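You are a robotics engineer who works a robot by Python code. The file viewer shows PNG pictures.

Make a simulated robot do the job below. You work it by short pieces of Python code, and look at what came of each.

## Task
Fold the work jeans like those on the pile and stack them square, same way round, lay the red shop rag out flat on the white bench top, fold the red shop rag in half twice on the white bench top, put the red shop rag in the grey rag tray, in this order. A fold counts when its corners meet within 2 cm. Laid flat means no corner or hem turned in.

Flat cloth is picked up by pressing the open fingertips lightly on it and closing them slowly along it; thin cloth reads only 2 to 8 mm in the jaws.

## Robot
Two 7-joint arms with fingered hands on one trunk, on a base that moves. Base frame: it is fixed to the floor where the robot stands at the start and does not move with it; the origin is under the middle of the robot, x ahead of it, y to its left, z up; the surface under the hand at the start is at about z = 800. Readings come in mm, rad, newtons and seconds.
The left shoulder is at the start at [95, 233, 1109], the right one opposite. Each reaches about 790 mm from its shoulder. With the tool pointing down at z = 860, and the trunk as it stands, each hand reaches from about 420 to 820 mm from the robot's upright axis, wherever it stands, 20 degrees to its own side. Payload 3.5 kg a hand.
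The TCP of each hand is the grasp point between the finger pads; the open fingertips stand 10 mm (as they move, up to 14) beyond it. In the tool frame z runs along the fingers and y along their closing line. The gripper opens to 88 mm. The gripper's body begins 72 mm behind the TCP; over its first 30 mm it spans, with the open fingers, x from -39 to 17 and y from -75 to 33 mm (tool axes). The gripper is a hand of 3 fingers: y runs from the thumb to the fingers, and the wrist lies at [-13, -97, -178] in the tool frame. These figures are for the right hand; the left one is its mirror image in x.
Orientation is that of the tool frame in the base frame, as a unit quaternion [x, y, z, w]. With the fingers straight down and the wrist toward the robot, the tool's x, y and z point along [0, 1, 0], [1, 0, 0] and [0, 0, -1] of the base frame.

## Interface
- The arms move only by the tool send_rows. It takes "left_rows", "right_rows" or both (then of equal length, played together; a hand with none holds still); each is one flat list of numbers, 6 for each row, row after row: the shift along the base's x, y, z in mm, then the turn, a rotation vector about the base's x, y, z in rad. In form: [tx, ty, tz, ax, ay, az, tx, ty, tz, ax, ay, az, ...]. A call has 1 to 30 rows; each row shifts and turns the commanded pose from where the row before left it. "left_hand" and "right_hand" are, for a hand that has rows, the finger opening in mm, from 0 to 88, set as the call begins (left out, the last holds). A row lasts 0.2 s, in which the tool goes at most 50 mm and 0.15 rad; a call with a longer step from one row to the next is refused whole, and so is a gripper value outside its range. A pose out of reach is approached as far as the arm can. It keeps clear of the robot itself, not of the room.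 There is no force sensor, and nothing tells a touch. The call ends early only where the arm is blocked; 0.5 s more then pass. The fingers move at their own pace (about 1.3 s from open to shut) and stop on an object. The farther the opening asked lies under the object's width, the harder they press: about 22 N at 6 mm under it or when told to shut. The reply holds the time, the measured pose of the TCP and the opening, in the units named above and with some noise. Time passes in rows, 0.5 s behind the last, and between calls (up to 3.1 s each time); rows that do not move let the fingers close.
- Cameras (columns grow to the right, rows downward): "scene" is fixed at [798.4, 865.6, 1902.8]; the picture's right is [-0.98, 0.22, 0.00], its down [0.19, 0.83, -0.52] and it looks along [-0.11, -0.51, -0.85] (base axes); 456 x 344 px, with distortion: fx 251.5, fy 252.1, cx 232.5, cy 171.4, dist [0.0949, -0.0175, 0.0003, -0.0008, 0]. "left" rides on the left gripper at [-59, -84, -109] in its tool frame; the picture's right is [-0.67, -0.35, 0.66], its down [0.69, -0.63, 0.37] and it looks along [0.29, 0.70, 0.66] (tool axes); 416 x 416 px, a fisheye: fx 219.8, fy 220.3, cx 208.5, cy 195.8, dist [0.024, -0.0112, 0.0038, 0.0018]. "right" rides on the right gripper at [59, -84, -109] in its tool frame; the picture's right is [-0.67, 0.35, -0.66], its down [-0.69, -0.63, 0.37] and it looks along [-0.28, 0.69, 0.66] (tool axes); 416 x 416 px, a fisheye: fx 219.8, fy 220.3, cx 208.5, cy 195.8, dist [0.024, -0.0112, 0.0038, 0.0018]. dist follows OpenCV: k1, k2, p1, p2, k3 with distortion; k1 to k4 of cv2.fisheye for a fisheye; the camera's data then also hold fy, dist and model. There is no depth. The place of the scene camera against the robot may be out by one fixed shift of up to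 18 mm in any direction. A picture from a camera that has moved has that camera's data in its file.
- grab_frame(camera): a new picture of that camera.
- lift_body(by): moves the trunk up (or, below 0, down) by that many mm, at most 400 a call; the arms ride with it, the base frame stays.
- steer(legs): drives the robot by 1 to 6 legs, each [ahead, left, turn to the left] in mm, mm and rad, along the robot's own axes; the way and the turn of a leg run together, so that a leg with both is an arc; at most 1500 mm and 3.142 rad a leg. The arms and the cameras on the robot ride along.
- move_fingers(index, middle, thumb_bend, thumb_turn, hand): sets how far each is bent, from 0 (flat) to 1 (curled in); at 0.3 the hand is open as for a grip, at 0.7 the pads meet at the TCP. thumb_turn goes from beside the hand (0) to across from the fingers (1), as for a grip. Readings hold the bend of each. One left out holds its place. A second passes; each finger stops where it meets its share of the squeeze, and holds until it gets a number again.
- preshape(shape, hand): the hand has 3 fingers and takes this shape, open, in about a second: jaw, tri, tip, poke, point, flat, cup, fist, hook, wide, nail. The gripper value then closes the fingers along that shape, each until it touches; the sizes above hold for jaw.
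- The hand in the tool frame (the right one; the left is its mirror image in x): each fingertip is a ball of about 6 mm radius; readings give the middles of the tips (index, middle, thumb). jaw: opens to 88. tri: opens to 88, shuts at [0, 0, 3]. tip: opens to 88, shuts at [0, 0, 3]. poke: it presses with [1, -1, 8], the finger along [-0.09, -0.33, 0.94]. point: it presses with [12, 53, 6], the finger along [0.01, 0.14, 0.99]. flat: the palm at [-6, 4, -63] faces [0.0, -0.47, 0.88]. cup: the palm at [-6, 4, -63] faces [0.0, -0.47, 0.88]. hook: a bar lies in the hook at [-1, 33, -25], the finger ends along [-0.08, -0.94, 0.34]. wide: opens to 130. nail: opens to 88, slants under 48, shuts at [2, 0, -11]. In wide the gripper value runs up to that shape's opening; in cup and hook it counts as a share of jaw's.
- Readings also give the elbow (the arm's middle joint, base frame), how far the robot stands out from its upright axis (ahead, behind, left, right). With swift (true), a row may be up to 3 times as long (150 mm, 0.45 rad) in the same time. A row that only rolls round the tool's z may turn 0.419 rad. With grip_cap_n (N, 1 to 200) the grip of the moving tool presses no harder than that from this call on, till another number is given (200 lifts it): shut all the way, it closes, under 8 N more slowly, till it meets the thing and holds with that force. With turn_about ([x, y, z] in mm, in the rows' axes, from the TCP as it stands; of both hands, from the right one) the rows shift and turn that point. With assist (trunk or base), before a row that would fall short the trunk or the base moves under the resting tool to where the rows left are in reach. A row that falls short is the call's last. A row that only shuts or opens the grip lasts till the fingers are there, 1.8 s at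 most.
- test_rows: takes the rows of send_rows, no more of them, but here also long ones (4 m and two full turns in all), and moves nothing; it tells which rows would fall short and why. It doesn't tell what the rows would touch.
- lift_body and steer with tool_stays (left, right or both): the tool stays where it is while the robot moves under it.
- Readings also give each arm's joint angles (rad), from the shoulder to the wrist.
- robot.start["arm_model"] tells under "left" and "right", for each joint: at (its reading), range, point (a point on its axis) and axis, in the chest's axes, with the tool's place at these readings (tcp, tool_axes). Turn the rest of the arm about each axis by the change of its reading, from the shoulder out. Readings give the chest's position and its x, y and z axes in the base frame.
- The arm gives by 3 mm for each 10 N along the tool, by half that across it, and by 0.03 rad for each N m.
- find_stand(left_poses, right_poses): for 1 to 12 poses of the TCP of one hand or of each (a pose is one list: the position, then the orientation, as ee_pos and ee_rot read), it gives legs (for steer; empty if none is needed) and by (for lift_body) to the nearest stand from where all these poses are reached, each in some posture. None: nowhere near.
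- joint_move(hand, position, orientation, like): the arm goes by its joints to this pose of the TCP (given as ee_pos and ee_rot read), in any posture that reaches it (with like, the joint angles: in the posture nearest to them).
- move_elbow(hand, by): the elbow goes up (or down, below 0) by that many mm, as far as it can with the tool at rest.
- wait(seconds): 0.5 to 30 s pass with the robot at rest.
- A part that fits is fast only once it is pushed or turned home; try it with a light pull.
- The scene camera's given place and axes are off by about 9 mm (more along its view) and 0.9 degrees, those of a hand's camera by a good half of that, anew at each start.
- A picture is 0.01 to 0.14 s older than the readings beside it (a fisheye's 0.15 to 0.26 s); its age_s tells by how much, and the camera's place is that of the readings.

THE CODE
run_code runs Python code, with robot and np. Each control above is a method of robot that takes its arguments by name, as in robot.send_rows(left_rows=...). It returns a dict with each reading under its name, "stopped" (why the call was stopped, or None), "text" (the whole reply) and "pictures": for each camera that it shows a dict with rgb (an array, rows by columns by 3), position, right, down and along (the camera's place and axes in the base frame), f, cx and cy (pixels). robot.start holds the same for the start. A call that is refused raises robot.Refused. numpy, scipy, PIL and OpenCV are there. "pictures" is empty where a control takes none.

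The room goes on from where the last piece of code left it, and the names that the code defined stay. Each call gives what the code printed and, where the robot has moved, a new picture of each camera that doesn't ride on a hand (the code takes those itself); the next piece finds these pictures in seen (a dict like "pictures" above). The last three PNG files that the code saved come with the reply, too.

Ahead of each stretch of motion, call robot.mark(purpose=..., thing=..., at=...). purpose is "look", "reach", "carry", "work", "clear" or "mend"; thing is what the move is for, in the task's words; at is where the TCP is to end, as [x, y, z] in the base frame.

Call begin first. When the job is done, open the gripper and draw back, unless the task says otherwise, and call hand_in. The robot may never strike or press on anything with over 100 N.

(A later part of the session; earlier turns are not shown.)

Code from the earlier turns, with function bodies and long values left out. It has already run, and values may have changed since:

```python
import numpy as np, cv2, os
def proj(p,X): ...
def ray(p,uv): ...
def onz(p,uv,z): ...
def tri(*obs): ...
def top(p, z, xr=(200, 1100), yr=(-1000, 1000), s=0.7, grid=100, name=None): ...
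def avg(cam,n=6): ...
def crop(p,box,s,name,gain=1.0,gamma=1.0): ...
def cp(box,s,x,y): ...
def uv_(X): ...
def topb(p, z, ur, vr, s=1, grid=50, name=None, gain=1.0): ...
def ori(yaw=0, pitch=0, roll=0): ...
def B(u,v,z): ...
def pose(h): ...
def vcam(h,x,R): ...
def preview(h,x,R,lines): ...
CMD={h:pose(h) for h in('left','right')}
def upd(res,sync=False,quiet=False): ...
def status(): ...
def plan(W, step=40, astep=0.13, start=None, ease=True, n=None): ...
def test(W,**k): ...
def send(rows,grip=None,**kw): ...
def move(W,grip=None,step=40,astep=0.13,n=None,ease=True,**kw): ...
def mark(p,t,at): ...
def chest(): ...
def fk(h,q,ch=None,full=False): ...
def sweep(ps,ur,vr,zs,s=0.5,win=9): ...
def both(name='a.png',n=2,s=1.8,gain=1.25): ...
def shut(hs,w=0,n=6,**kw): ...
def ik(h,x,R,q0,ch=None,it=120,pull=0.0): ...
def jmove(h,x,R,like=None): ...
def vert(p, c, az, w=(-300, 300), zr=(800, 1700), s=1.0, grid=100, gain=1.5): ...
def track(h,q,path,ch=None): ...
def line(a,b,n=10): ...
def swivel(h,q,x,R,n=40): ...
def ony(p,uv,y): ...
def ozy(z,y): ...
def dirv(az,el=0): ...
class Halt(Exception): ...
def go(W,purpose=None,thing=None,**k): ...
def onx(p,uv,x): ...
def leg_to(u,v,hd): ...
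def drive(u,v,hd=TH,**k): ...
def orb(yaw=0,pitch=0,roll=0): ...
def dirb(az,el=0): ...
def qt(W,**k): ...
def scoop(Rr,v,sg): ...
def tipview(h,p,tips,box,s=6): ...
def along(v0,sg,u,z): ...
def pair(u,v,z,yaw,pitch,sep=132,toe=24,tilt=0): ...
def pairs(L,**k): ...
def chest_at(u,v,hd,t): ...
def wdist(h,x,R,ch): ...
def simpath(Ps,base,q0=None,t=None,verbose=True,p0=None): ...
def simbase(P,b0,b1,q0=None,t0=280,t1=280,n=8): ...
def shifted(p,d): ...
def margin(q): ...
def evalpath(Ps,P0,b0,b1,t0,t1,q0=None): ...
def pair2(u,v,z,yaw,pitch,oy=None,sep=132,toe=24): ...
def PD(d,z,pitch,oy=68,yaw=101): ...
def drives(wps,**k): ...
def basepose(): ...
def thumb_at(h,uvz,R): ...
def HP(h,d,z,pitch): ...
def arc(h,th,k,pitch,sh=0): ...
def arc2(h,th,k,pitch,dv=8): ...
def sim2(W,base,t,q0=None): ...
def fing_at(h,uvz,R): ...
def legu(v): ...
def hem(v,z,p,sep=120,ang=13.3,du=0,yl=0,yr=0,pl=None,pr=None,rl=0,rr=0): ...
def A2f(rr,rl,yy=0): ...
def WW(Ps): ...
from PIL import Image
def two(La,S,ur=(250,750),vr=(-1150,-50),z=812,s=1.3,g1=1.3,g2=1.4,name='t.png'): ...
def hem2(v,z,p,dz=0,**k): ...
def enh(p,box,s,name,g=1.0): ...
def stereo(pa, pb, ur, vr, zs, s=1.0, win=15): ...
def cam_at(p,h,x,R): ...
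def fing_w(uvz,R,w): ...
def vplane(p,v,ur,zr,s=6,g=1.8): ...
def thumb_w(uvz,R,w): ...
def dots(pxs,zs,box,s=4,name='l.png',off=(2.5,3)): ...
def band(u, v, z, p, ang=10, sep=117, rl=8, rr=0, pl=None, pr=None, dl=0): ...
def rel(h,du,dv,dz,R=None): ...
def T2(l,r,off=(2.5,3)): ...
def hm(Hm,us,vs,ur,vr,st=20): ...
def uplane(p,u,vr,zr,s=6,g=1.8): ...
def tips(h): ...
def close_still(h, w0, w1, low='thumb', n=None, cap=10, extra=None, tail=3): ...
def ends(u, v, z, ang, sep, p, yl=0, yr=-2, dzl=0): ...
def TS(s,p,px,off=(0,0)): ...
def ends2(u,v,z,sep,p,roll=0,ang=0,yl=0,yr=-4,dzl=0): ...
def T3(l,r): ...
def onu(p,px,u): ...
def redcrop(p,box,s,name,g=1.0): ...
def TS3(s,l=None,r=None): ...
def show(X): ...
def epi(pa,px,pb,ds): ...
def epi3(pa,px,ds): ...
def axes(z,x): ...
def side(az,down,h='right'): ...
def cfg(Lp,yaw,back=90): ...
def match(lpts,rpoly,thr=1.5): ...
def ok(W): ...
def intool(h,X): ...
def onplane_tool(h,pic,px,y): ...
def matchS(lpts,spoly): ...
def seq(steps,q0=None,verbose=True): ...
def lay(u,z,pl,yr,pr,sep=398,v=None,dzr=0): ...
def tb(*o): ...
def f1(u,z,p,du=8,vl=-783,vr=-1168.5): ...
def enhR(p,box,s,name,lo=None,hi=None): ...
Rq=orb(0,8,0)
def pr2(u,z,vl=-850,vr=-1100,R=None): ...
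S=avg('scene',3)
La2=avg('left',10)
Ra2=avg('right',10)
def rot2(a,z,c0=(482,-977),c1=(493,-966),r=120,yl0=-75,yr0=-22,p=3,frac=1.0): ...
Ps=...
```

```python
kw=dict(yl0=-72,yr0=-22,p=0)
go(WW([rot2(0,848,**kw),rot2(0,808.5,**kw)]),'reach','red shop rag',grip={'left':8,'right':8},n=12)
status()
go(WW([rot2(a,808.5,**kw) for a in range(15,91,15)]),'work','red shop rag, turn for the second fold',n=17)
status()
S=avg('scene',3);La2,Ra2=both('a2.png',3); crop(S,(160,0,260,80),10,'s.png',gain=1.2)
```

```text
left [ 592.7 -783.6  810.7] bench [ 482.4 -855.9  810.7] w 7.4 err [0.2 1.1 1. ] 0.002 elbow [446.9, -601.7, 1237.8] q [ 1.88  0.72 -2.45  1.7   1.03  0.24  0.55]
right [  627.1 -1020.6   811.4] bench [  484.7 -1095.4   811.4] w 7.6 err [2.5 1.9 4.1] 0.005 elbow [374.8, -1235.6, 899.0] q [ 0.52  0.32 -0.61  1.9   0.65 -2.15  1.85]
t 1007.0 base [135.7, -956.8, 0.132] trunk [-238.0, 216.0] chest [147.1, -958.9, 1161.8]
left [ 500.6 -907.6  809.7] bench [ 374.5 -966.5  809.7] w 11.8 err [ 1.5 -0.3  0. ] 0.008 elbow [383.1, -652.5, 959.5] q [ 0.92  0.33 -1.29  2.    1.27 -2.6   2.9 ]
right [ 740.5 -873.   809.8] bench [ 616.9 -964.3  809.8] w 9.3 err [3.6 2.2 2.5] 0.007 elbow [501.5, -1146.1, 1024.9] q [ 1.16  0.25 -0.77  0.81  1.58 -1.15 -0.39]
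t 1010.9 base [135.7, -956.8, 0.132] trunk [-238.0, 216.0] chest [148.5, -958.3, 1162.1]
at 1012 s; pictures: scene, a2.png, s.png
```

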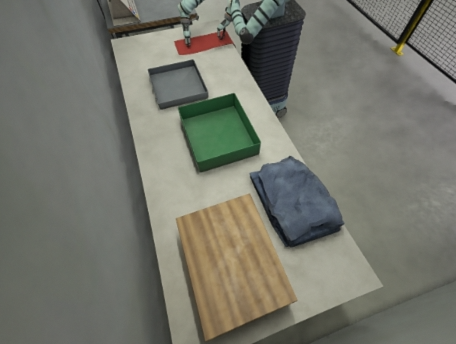

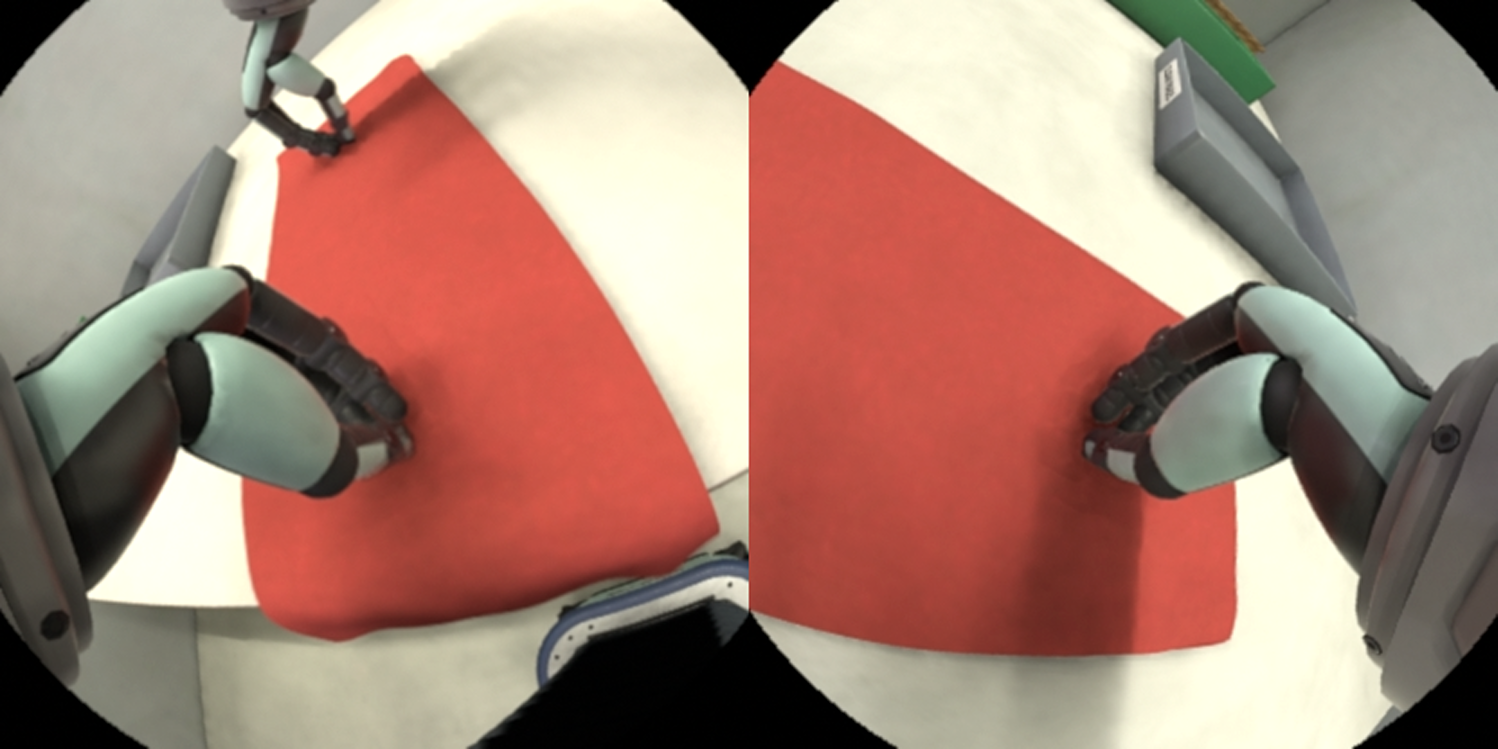

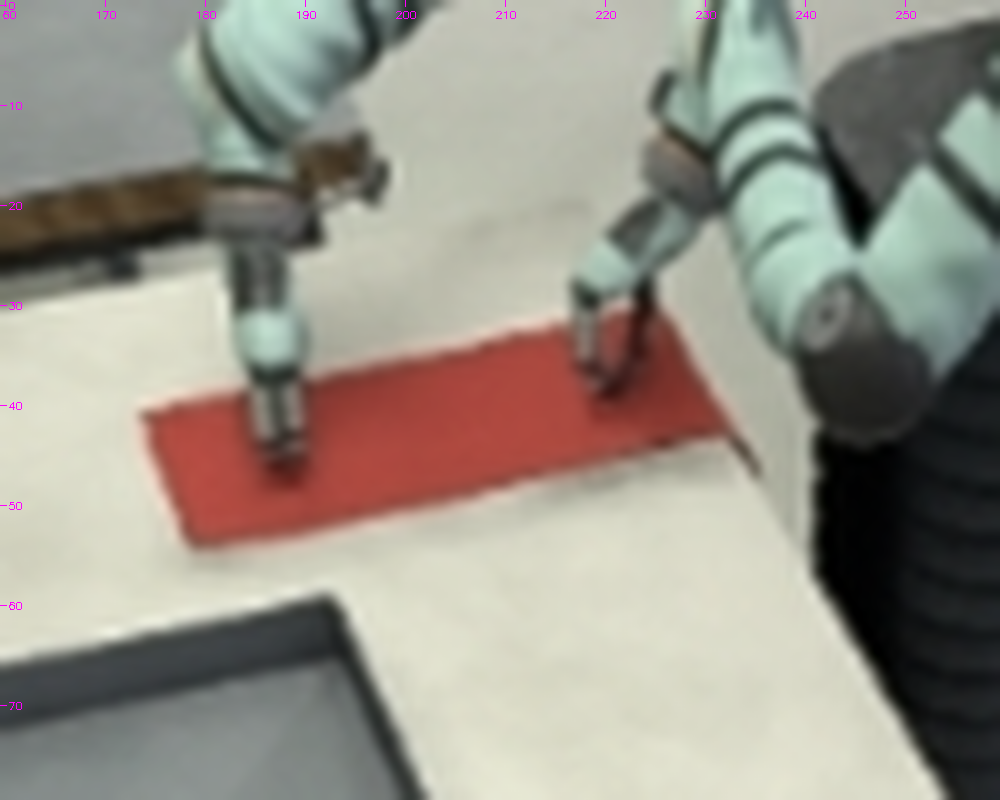

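```python
S=avg('scene',6);La2,Ra2=both('a2.png',3)
so=np.array([1.3,-0.3])
print('NL',TS3((235.5,47),(189,356),None))
for px in [(143,336),(393,272),(100,336),(416,262)]: print('edge',px,np.round(uv_(onz(La2,px,800))))
for px in [(399,294),(375,316),(189,356),(146,343)]: print(px,[np.round(uv_(onz(La2,px,z))).tolist() for z in (802,790,775)])
topb(Ra2,803,(450,760),(-1120,-820),s=2.6,name='r.png',gain=1.0)
topb(La2,803,(230,540),(-1120,-820),s=2.6,name='l.png',gain=1.0)
```

```text
NL (array([ 288., -888.,  769.]), [2.0, 2.0])
edge (143, 336) [ 312. -863.  800.]
edge (393, 272) [  314. -1060.   800.]
edge (100, 336) [ 311. -760.  800.]
edge (416, 262) [  313. -1073.   800.]
(399, 294) [[303.0, -1059.0, 802.0], [302.0, -1060.0, 790.0], [302.0, -1062.0, 775.0]]
(375, 316) [[298.0, -1045.0, 802.0], [297.0, -1045.0, 790.0], [295.0, -1044.0, 775.0]]
(189, 356) [[295.0, -923.0, 802.0], [293.0, -911.0, 790.0], [291.0, -895.0, 775.0]]
(146, 343) [[305.0, -870.0, 802.0], [305.0, -852.0, 790.0], [304.0, -829.0, 775.0]]
at 1012 s; pictures: a2.png, r.png, l.png
```

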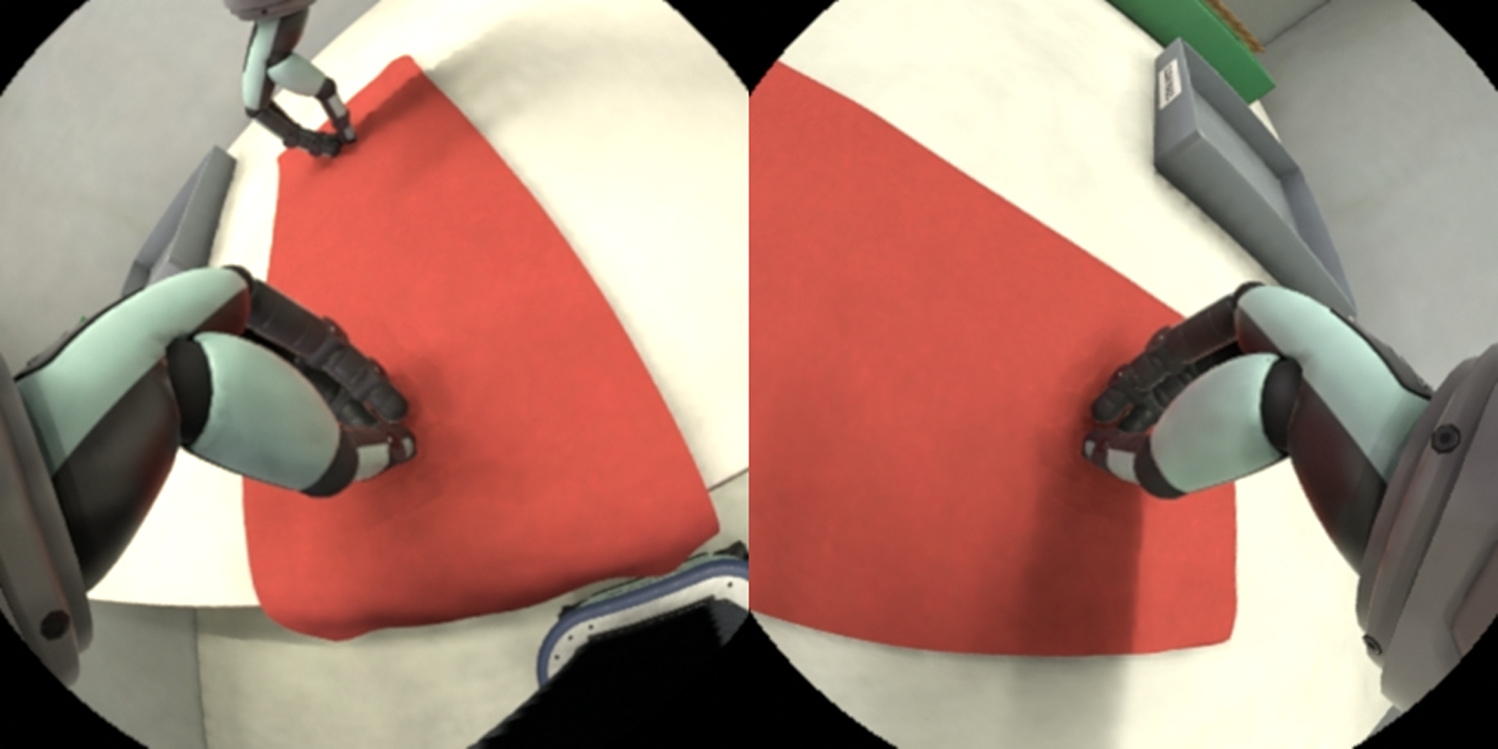

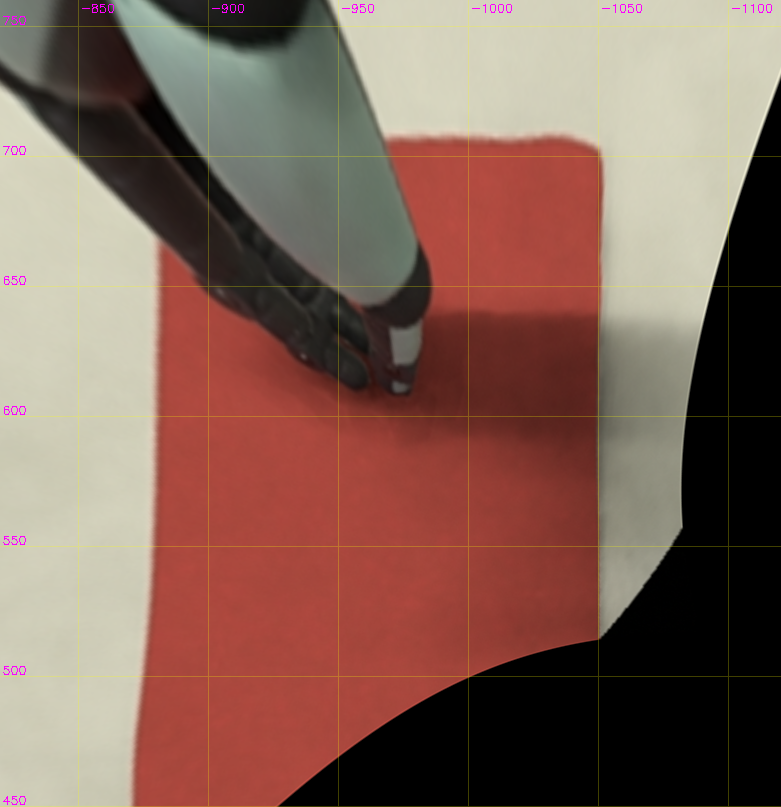

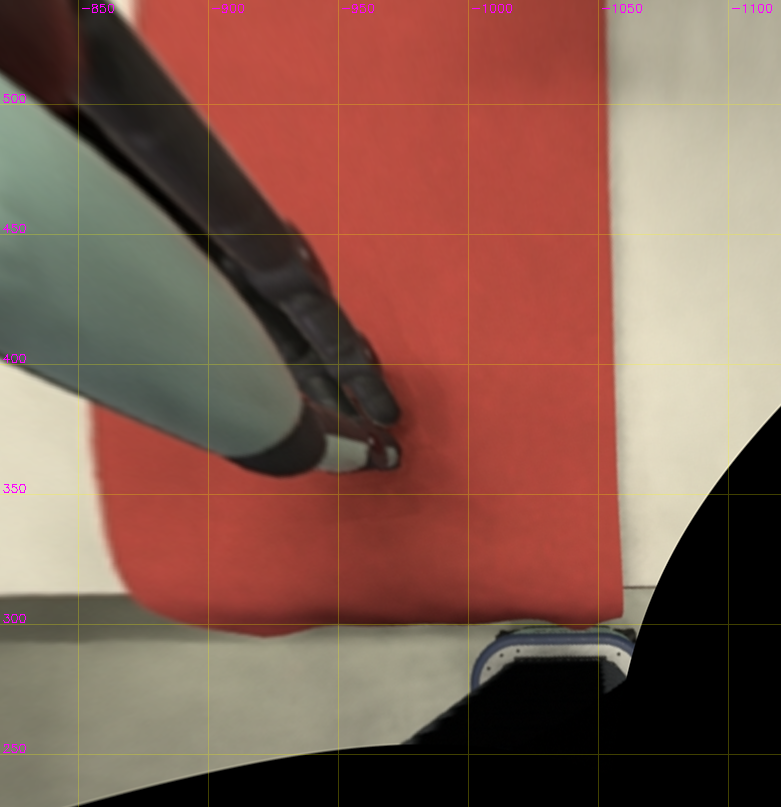

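```python
W={h:[(CMD[h][0]+(B(13,0,0)-B(0,0,0)),None)] for h in ('left','right')}
go(W,'work','red shop rag, turn for the second fold',n=3,ease=False)
status()
S=avg('scene',6);La2,Ra2=both('a2.png',3); crop(S,(200,15,250,60),18,'s.png',gain=1.2)
topb(La2,803,(230,540),(-1120,-820),s=2.6,name='l.png',gain=1.0)
```

```text
left [ 510.6 -906.3  811.2] bench [ 384.6 -966.5  811.2] w 9.1 err [-1.4 -0.7  1.5] 0.008 elbow [388.4, -653.8, 966.8] q [ 0.94  0.34 -1.28  1.97  1.24 -2.52  2.83]
right [ 750.6 -871.   811.6] bench [ 627.1 -963.7  811.6] w 9.0 err [0.8 2.4 4.3] 0.008 elbow [504.4, -1128.1, 1035.8] q [ 1.2   0.21 -0.74  0.67  1.61 -1.14 -0.48]
t 1012.9 base [135.7, -956.8, 0.132] trunk [-238.0, 216.0] chest [147.0, -960.2, 1162.3]
at 1013 s; pictures: scene, a2.png, s.png, l.png
```

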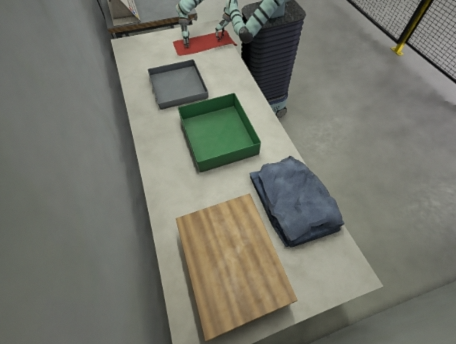

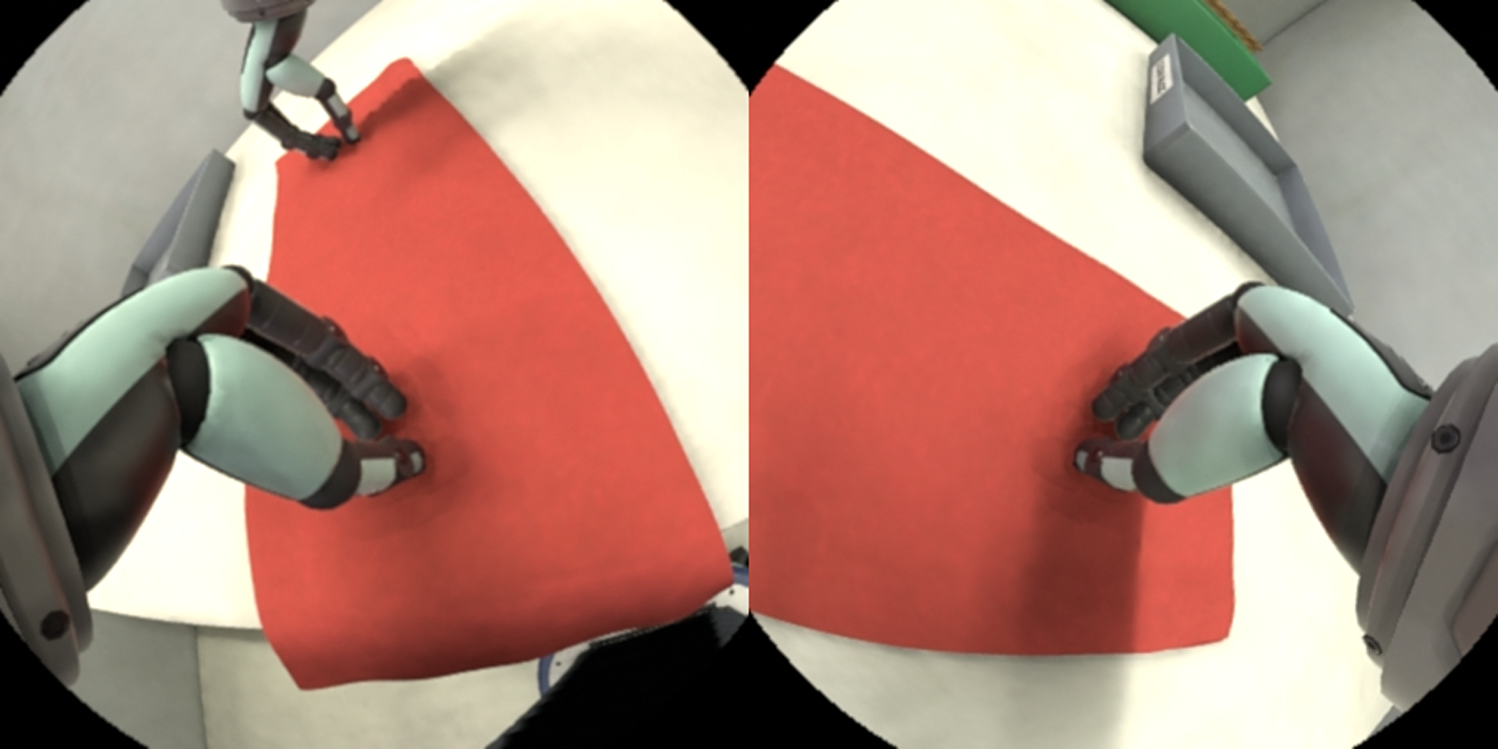

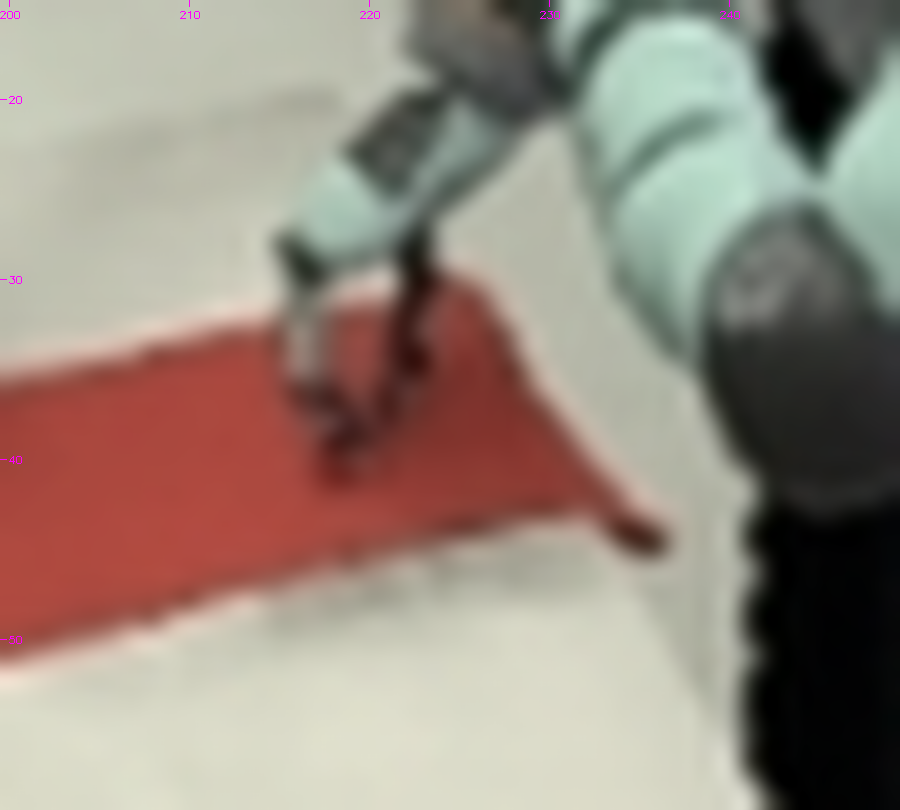

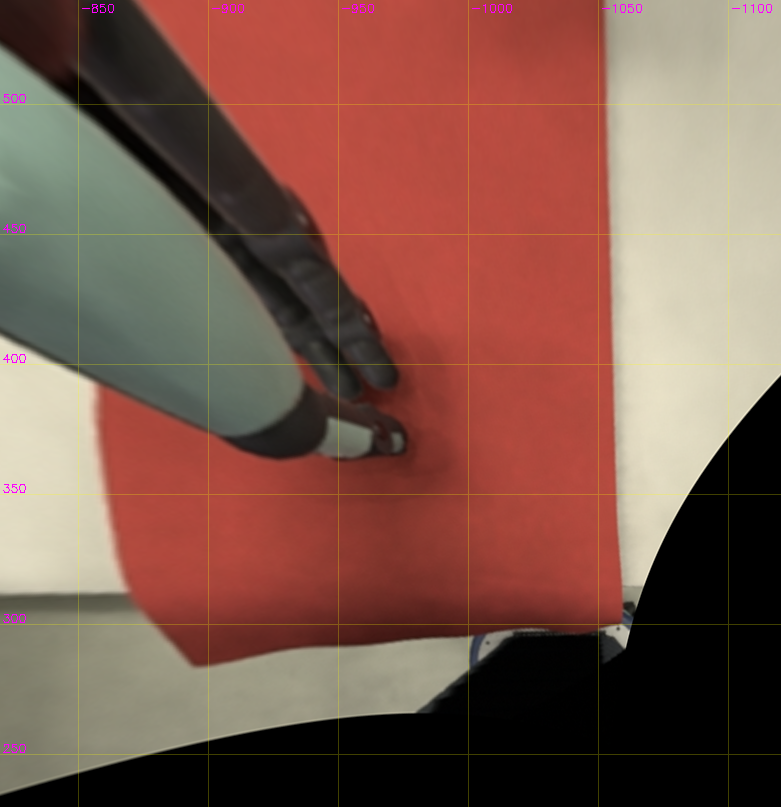

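```python
W={h:[(CMD[h][0]+(B(9,0,0)-B(0,0,0)),None)] for h in ('left','right')}
go(W,'work','red shop rag, turn for the second fold',n=2,ease=False)
status()
S=avg('scene',6);La2,Ra2=both('a2.png',3); crop(S,(200,15,250,60),18,'s.png',gain=1.2)
topb(La2,803,(230,540),(-1120,-820),s=2.6,name='l.png',gain=1.0)
```

```text
left [ 519.8 -903.6  811. ] bench [ 394.  -965.1  811. ] w 8.2 err [-1.1  0.8  1.3] 0.005 elbow [391.3, -648.9, 968.9] q [ 0.96  0.34 -1.28  1.95  1.22 -2.48  2.79]
right [ 760.5 -871.5  812.5] bench [ 636.9 -965.5  812.5] w 9.2 err [1.8 0.7 5.2] 0.008 elbow [501.4, -1109.8, 1048.1] q [ 1.26  0.16 -0.71  0.52  1.64 -1.14 -0.58]
t 1014.0 base [135.7, -956.8, 0.132] trunk [-238.0, 216.0] chest [148.6, -959.4, 1161.4]
at 1014 s; pictures: scene, a2.png, s.png, l.png
```

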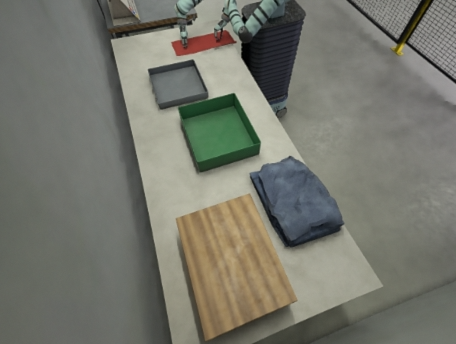

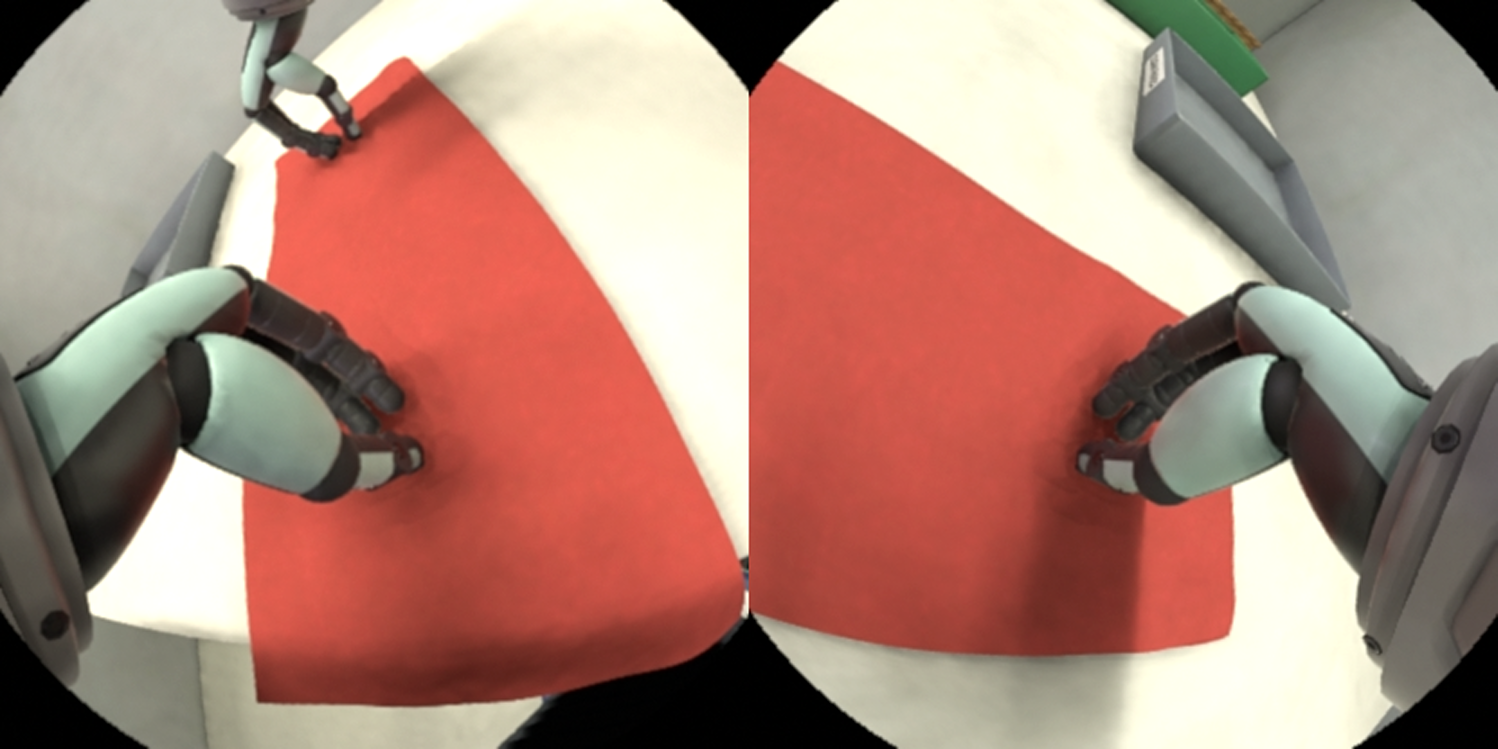

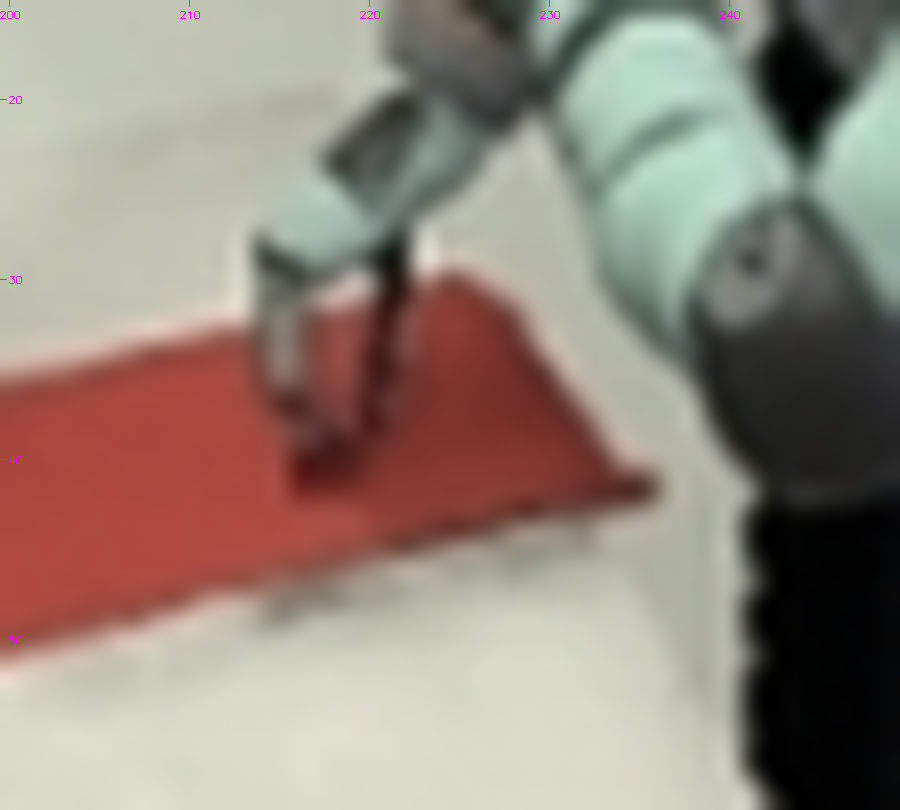

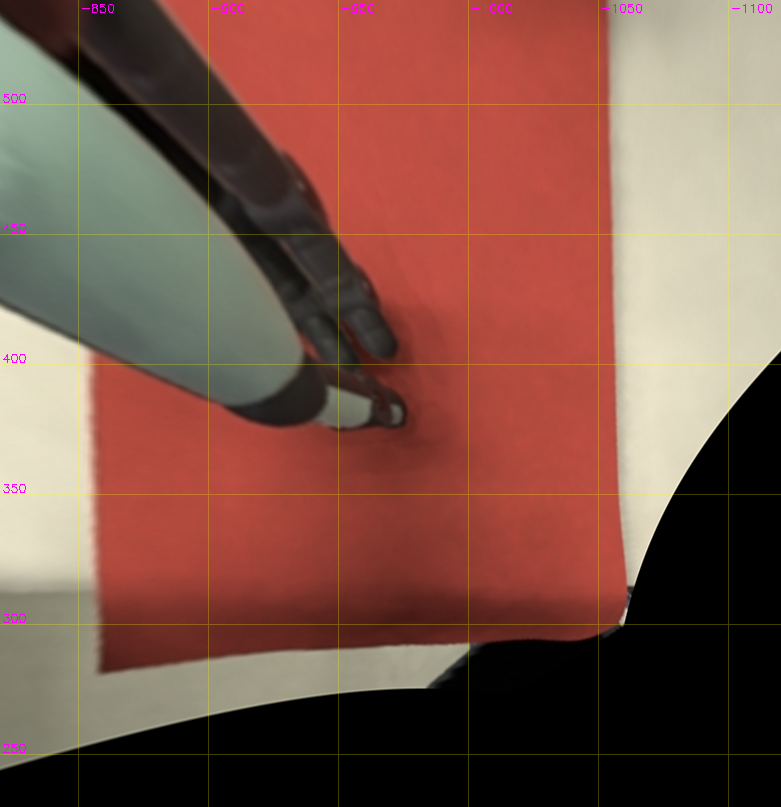

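```python
def two(u,z,p,yw=15,vl=-886,vr=-1040,ur=None,zr=None): return {'left':(B(u,vl,z),orb(-yw,p,0)),'right':(B(u if ur is None else ur,vr,z if zr is None else zr),orb(yw,p,0))}
up={'left':(B(396,-962,840),orb(14,0,0)),'right':(B(630,-968,840),orb(64,0,0))}
for p in (20,30,40):
    print(p,qt(WW([up,two(430,885,p,15,-870,-1060)]),n=14))
q=seq([((6,-966,-0.1),62,up),((6,-966,-0.1),62,two(430,885,30,15,-870,-1060))])
for bu in (-120,-160):
    print(bu)
    seq([((bu,-963,0),62,two(430+bu-6,885,30,15,-870,-1060)),((bu,-963,0),62,two(260,800,55)),((bu,-963,0),62,two(302,803,55)),((bu,-963,0),62,two(370,900,35)),((bu,-963,0),62,two(470,950,15)),((8,-963,0),62,two(600,930,5)),((8,-963,0),62,two(700,825,-5))],q0=q)
```

```text
20 every row is in reach
30 every row is in reach
40 every row is in reach
(6, -966, -0.1) 62 l [ 396. -962.  840.] [ 1.    0.37 -1.22  2.01  1.3  -2.52  2.75] e 0 0.0 wd 365 elb [ 309. -688.  980.]
(6, -966, -0.1) 62 r [ 630. -968.  840.] [ 1.22  0.27 -0.75  0.78  1.59 -1.18 -0.32] e 0 0.0 wd 566 elb [  349. -1199.  1042.]
(6, -966, -0.1) 62 l [ 430. -870.  885.] [ 1.16  0.97 -1.66  2.37  0.24 -1.69  2.32] e 0 0.0 wd 280 elb [ 297. -544. 1085.]
(6, -966, -0.1) 62 r [  430. -1060.   885.] [ 0.23  0.52 -0.67  2.34  0.11 -1.32  1.12] e 0 0.0 wd 281 elb [  112. -1336.   888.]
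-120
(-120, -963, 0) 62 l [ 304. -870.  885.] [ 1.16  0.95 -1.66  2.37  0.25 -1.7   2.31] e 0 0.0 wd 281 elb [ 172. -543. 1083.]
(-120, -963, 0) 62 r [  304. -1060.   885.] [ 0.22  0.53 -0.66  2.35  0.12 -1.32  1.12] e 0 0.0 wd 280 elb [  -15. -1337.   889.]
(-120, -963, 0) 62 l [ 260. -886.  800.] [ 0.81  0.69 -1.85  1.97 -0.48 -1.94  2.64] e 0 0.0 wd 388 elb [ 122. -579.  966.]
(-120, -963, 0) 62 r [  260. -1040.   800.] [-0.11  0.42 -0.78  1.95 -1.49 -0.66  1.96] e 0 0.0 wd 388 elb [ -126. -1308.   877.]
(-120, -963, 0) 62 l [ 302. -886.  803.] [ 0.89  0.7  -1.82  1.91 -0.44 -1.85  2.66] e 0 0.0 wd 400 elb [ 142. -583.  983.]
(-120, -963, 0) 62 r [  302. -1040.   803.] [-0.02  0.39 -0.73  1.89 -1.4  -0.61  1.9 ] e 0 0.0 wd 400 elb [  -95. -1300.   870.]
(-120, -963, 0) 62 l [ 370. -886.  900.] [ 1.28  0.91 -1.66  2.18  0.2  -1.54  2.32] e 0 0.0 wd 327 elb [ 194. -563. 1104.]
(-120, -963, 0) 62 r [  370. -1040.   900.] [ 0.37  0.44 -0.62  2.16  0.08 -1.19  1.07] e 0 0.0 wd 327 elb [   30. -1309.   889.]
(-120, -963, 0) 62 l [ 470. -886.  950.] [ 1.69  0.89 -1.7   1.8   0.87 -0.99  1.82] e 0 0.0 wd 412 elb [ 221. -600. 1208.]
(-120, -963, 0) 62 r [  470. -1040.   950.] [ 0.83  0.37 -0.43  1.77  0.76 -1.62  0.98] e 0 0.0 wd 412 elb [  158. -1264.   958.]
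(8, -963, 0) 62 l [ 600. -886.  930.] [ 1.74  0.82 -1.76  1.66  1.16 -0.91  1.59] e 0 0.0 wd 441 elb [ 357. -622. 1216.]
(8, -963, 0) 62 r [  600. -1040.   930.] [ 0.9   0.33 -0.42  1.63  0.9  -1.76  0.99] e 0 0.0 wd 441 elb [  301. -1249.   970.]
(8, -963, 0) 62 l [ 700. -886.  825.] [ 1.49  0.28 -1.6   0.48  1.81 -0.81  0.52] e 0 0.0 wd 586 elb [ 370. -754. 1100.]
(8, -963, 0) 62 r [  700. -1040.   825.] [ 1.29  0.15 -0.48  0.46  0.88 -1.09  0.44] e 0 0.0 wd 586 elb [  355. -1160.  1058.]
-160
(-160, -963, 0) 62 l [ 264. -870.  885.] [ 1.16  0.95 -1.66  2.37  0.25 -1.7   2.31] e 0 0.0 wd 281 elb [ 132. -543. 1083.]
(-160, -963, 0) 62 r [  264. -1060.   885.] [ 0.22  0.53 -0.66  2.35  0.12 -1.32  1.12] e 0 0.0 wd 280 elb [  -55. -1337.   889.]
(-160, -963, 0) 62 l [ 260. -886.  800.] [ 0.88  0.7  -1.82  1.9  -0.46 -1.84  2.65] e 0 0.0 wd 402 elb [  98. -583.  979.]
(-160, -963, 0) 62 r [  260. -1040.   800.] [-0.03  0.37 -0.72  1.88 -1.44 -0.59  1.91] e 0 0.0 wd 402 elb [ -140. -1296.   869.]
(-160, -963, 0) 62 l [ 302. -886.  803.] [ 0.95  0.69 -1.8   1.82 -0.43 -1.75  2.67] e 0 0.0 wd 418 elb [ 116. -589.  994.]
(-160, -963, 0) 62 r [  302. -1040.   803.] [ 0.07  0.35 -0.67  1.8  -1.37 -0.54  1.87] e 0 0.0 wd 418 elb [ -106. -1288.   865.]
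(-160, -963, 0) 62 l [ 370. -886.  900.] [ 1.36  0.89 -1.69  2.05  0.19 -1.4   2.32] e 0 0.0 wd 359 elb [ 164. -573. 1121.]
(-160, -963, 0) 62 r [  370. -1040.   900.] [ 0.48  0.47 -0.62  2.03  0.12 -1.13  1.09] e 0 0.0 wd 359 elb [   24. -1310.   904.]
(-160, -963, 0) 62 l [ 470. -886.  950.] [ 1.77  0.81 -1.82  1.61  0.9  -0.81  1.75] e 0 0.0 wd 450 elb [ 190. -626. 1222.]
(-160, -963, 0) 62 r [  470. -1040.   950.] [ 0.95  0.42 -0.5   1.58  0.78 -1.47  0.96] e 0 0.0 wd 450 elb [  143. -1269.   988.]
(8, -963, 0) 62 l [ 600. -886.  930.] [ 1.83  0.8  -1.88  1.65  1.15 -0.83  1.65] e 0 0.0 wd 441 elb [ 358. -633. 1236.]
(8, -963, 0) 62 r [  600. -1040.   930.] [ 0.93  0.4  -0.5   1.63  0.95 -1.71  1.05] e 0 0.0 wd 441 elb [  307. -1265.   982.]
(8, -963, 0) 62 l [ 700. -886.  825.] [ 1.52  0.28 -1.69  0.48  1.89 -0.78  0.51] e 0 0.0 wd 586 elb [ 370. -756. 1103.]
(8, -963, 0) 62 r [  700. -1040.   825.] [ 1.3   0.16 -0.56  0.46  0.94 -1.08  0.45] e 0 0.0 wd 586 elb [  356. -1162.  1060.]
at 1014 s; pictures: scene
```

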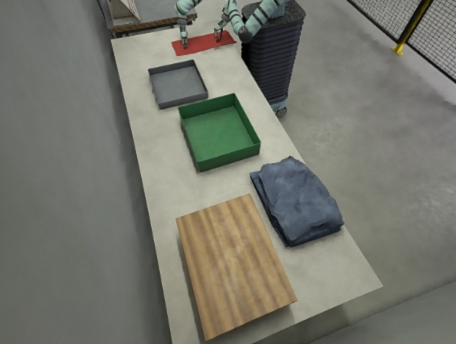

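```python
mark('reach','red shop rag near end',B(264,-870,885))
go(WW([up]),n=3,ease=False)
go(WW([two(430,885,30,15,-870,-1060)]),grip={'left':50,'right':50},n=12)
drives([(-165,-963,0)])
status()
S=avg('scene',3);La2,Ra2=both('a2.png',3); crop(S,(160,0,260,80),10,'s.png',gain=1.2)
```

```text
base at [-167. -968.] hd 0.4 []
left [ 367.2 -824.1  885.4] bench [ 253.5 -865.9  885.4] w 47.5 err [0. 0. 0.] 0.0 elbow [193.7, -520.1, 1088.7] q [ 1.16  0.96 -1.68  2.38  0.24 -1.7   2.33]
right [  395.6 -1012.5   886.8] bench [  256.4 -1056.4   886.8] w 49.5 err [0. 0. 0.] 0.0 elbow [113.0, -1329.3, 886.2] q [ 0.2   0.49 -0.67  2.35  0.09 -1.32  1.1 ]
t 1020.7 base [-35.6, -981.7, 0.141] trunk [-240.0, 214.0] chest [-28.3, -978.9, 1163.5]
at 1021 s; pictures: scene, a2.png, s.png
```

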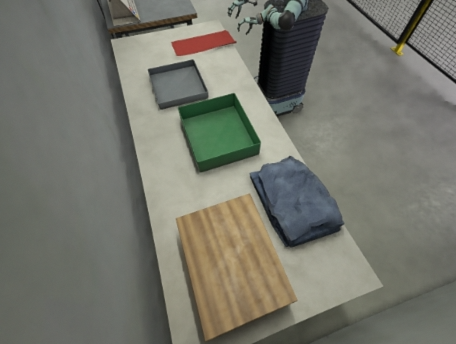

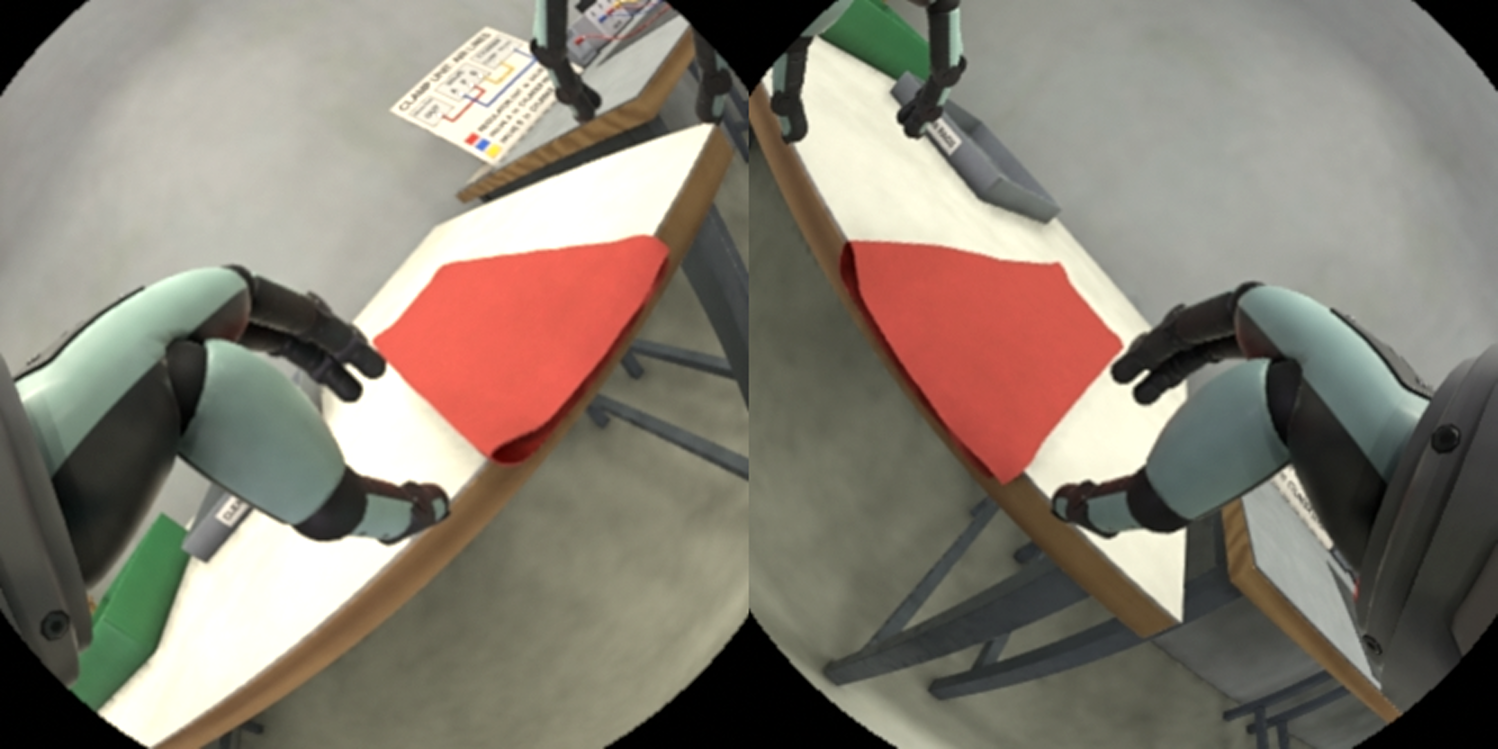

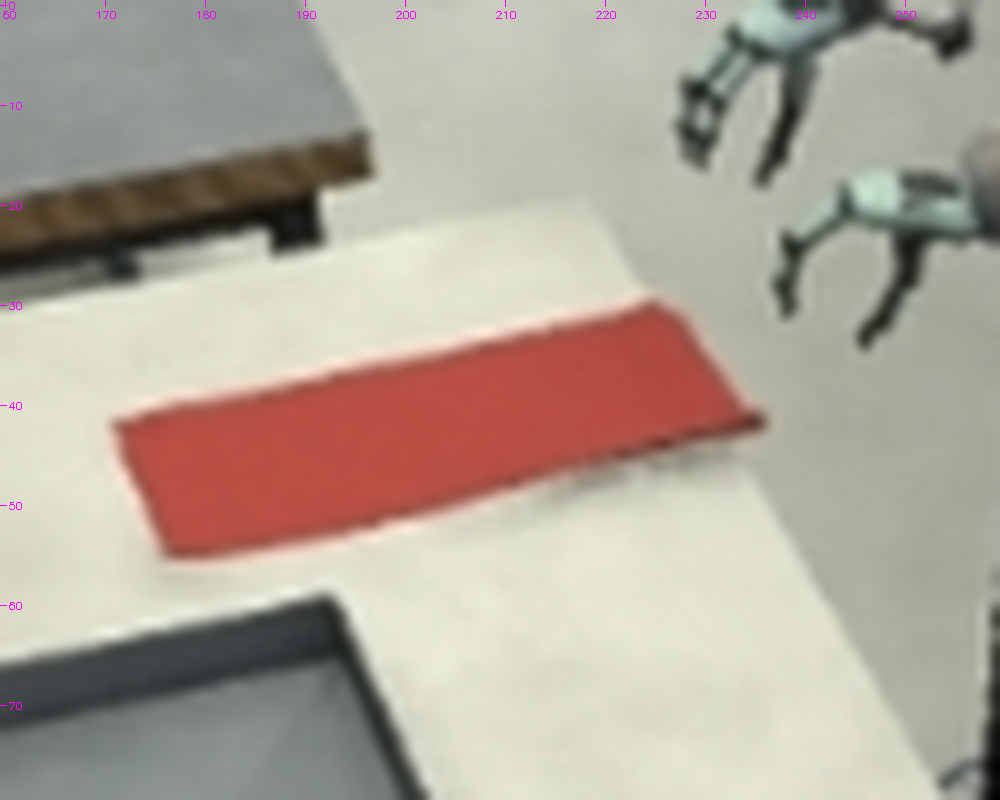

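```python
for h in ('left','right'): CMD[h]=pose(h)
La2=avg('left',10);Ra2=avg('right',10)
crop(La2,(255,115,395,275),6.5,'l.png',gain=1.7); crop(Ra2,(35,120,175,280),6.5,'r.png',gain=1.7)
```

```text
at 1021 s; pictures: l.png, r.png
```

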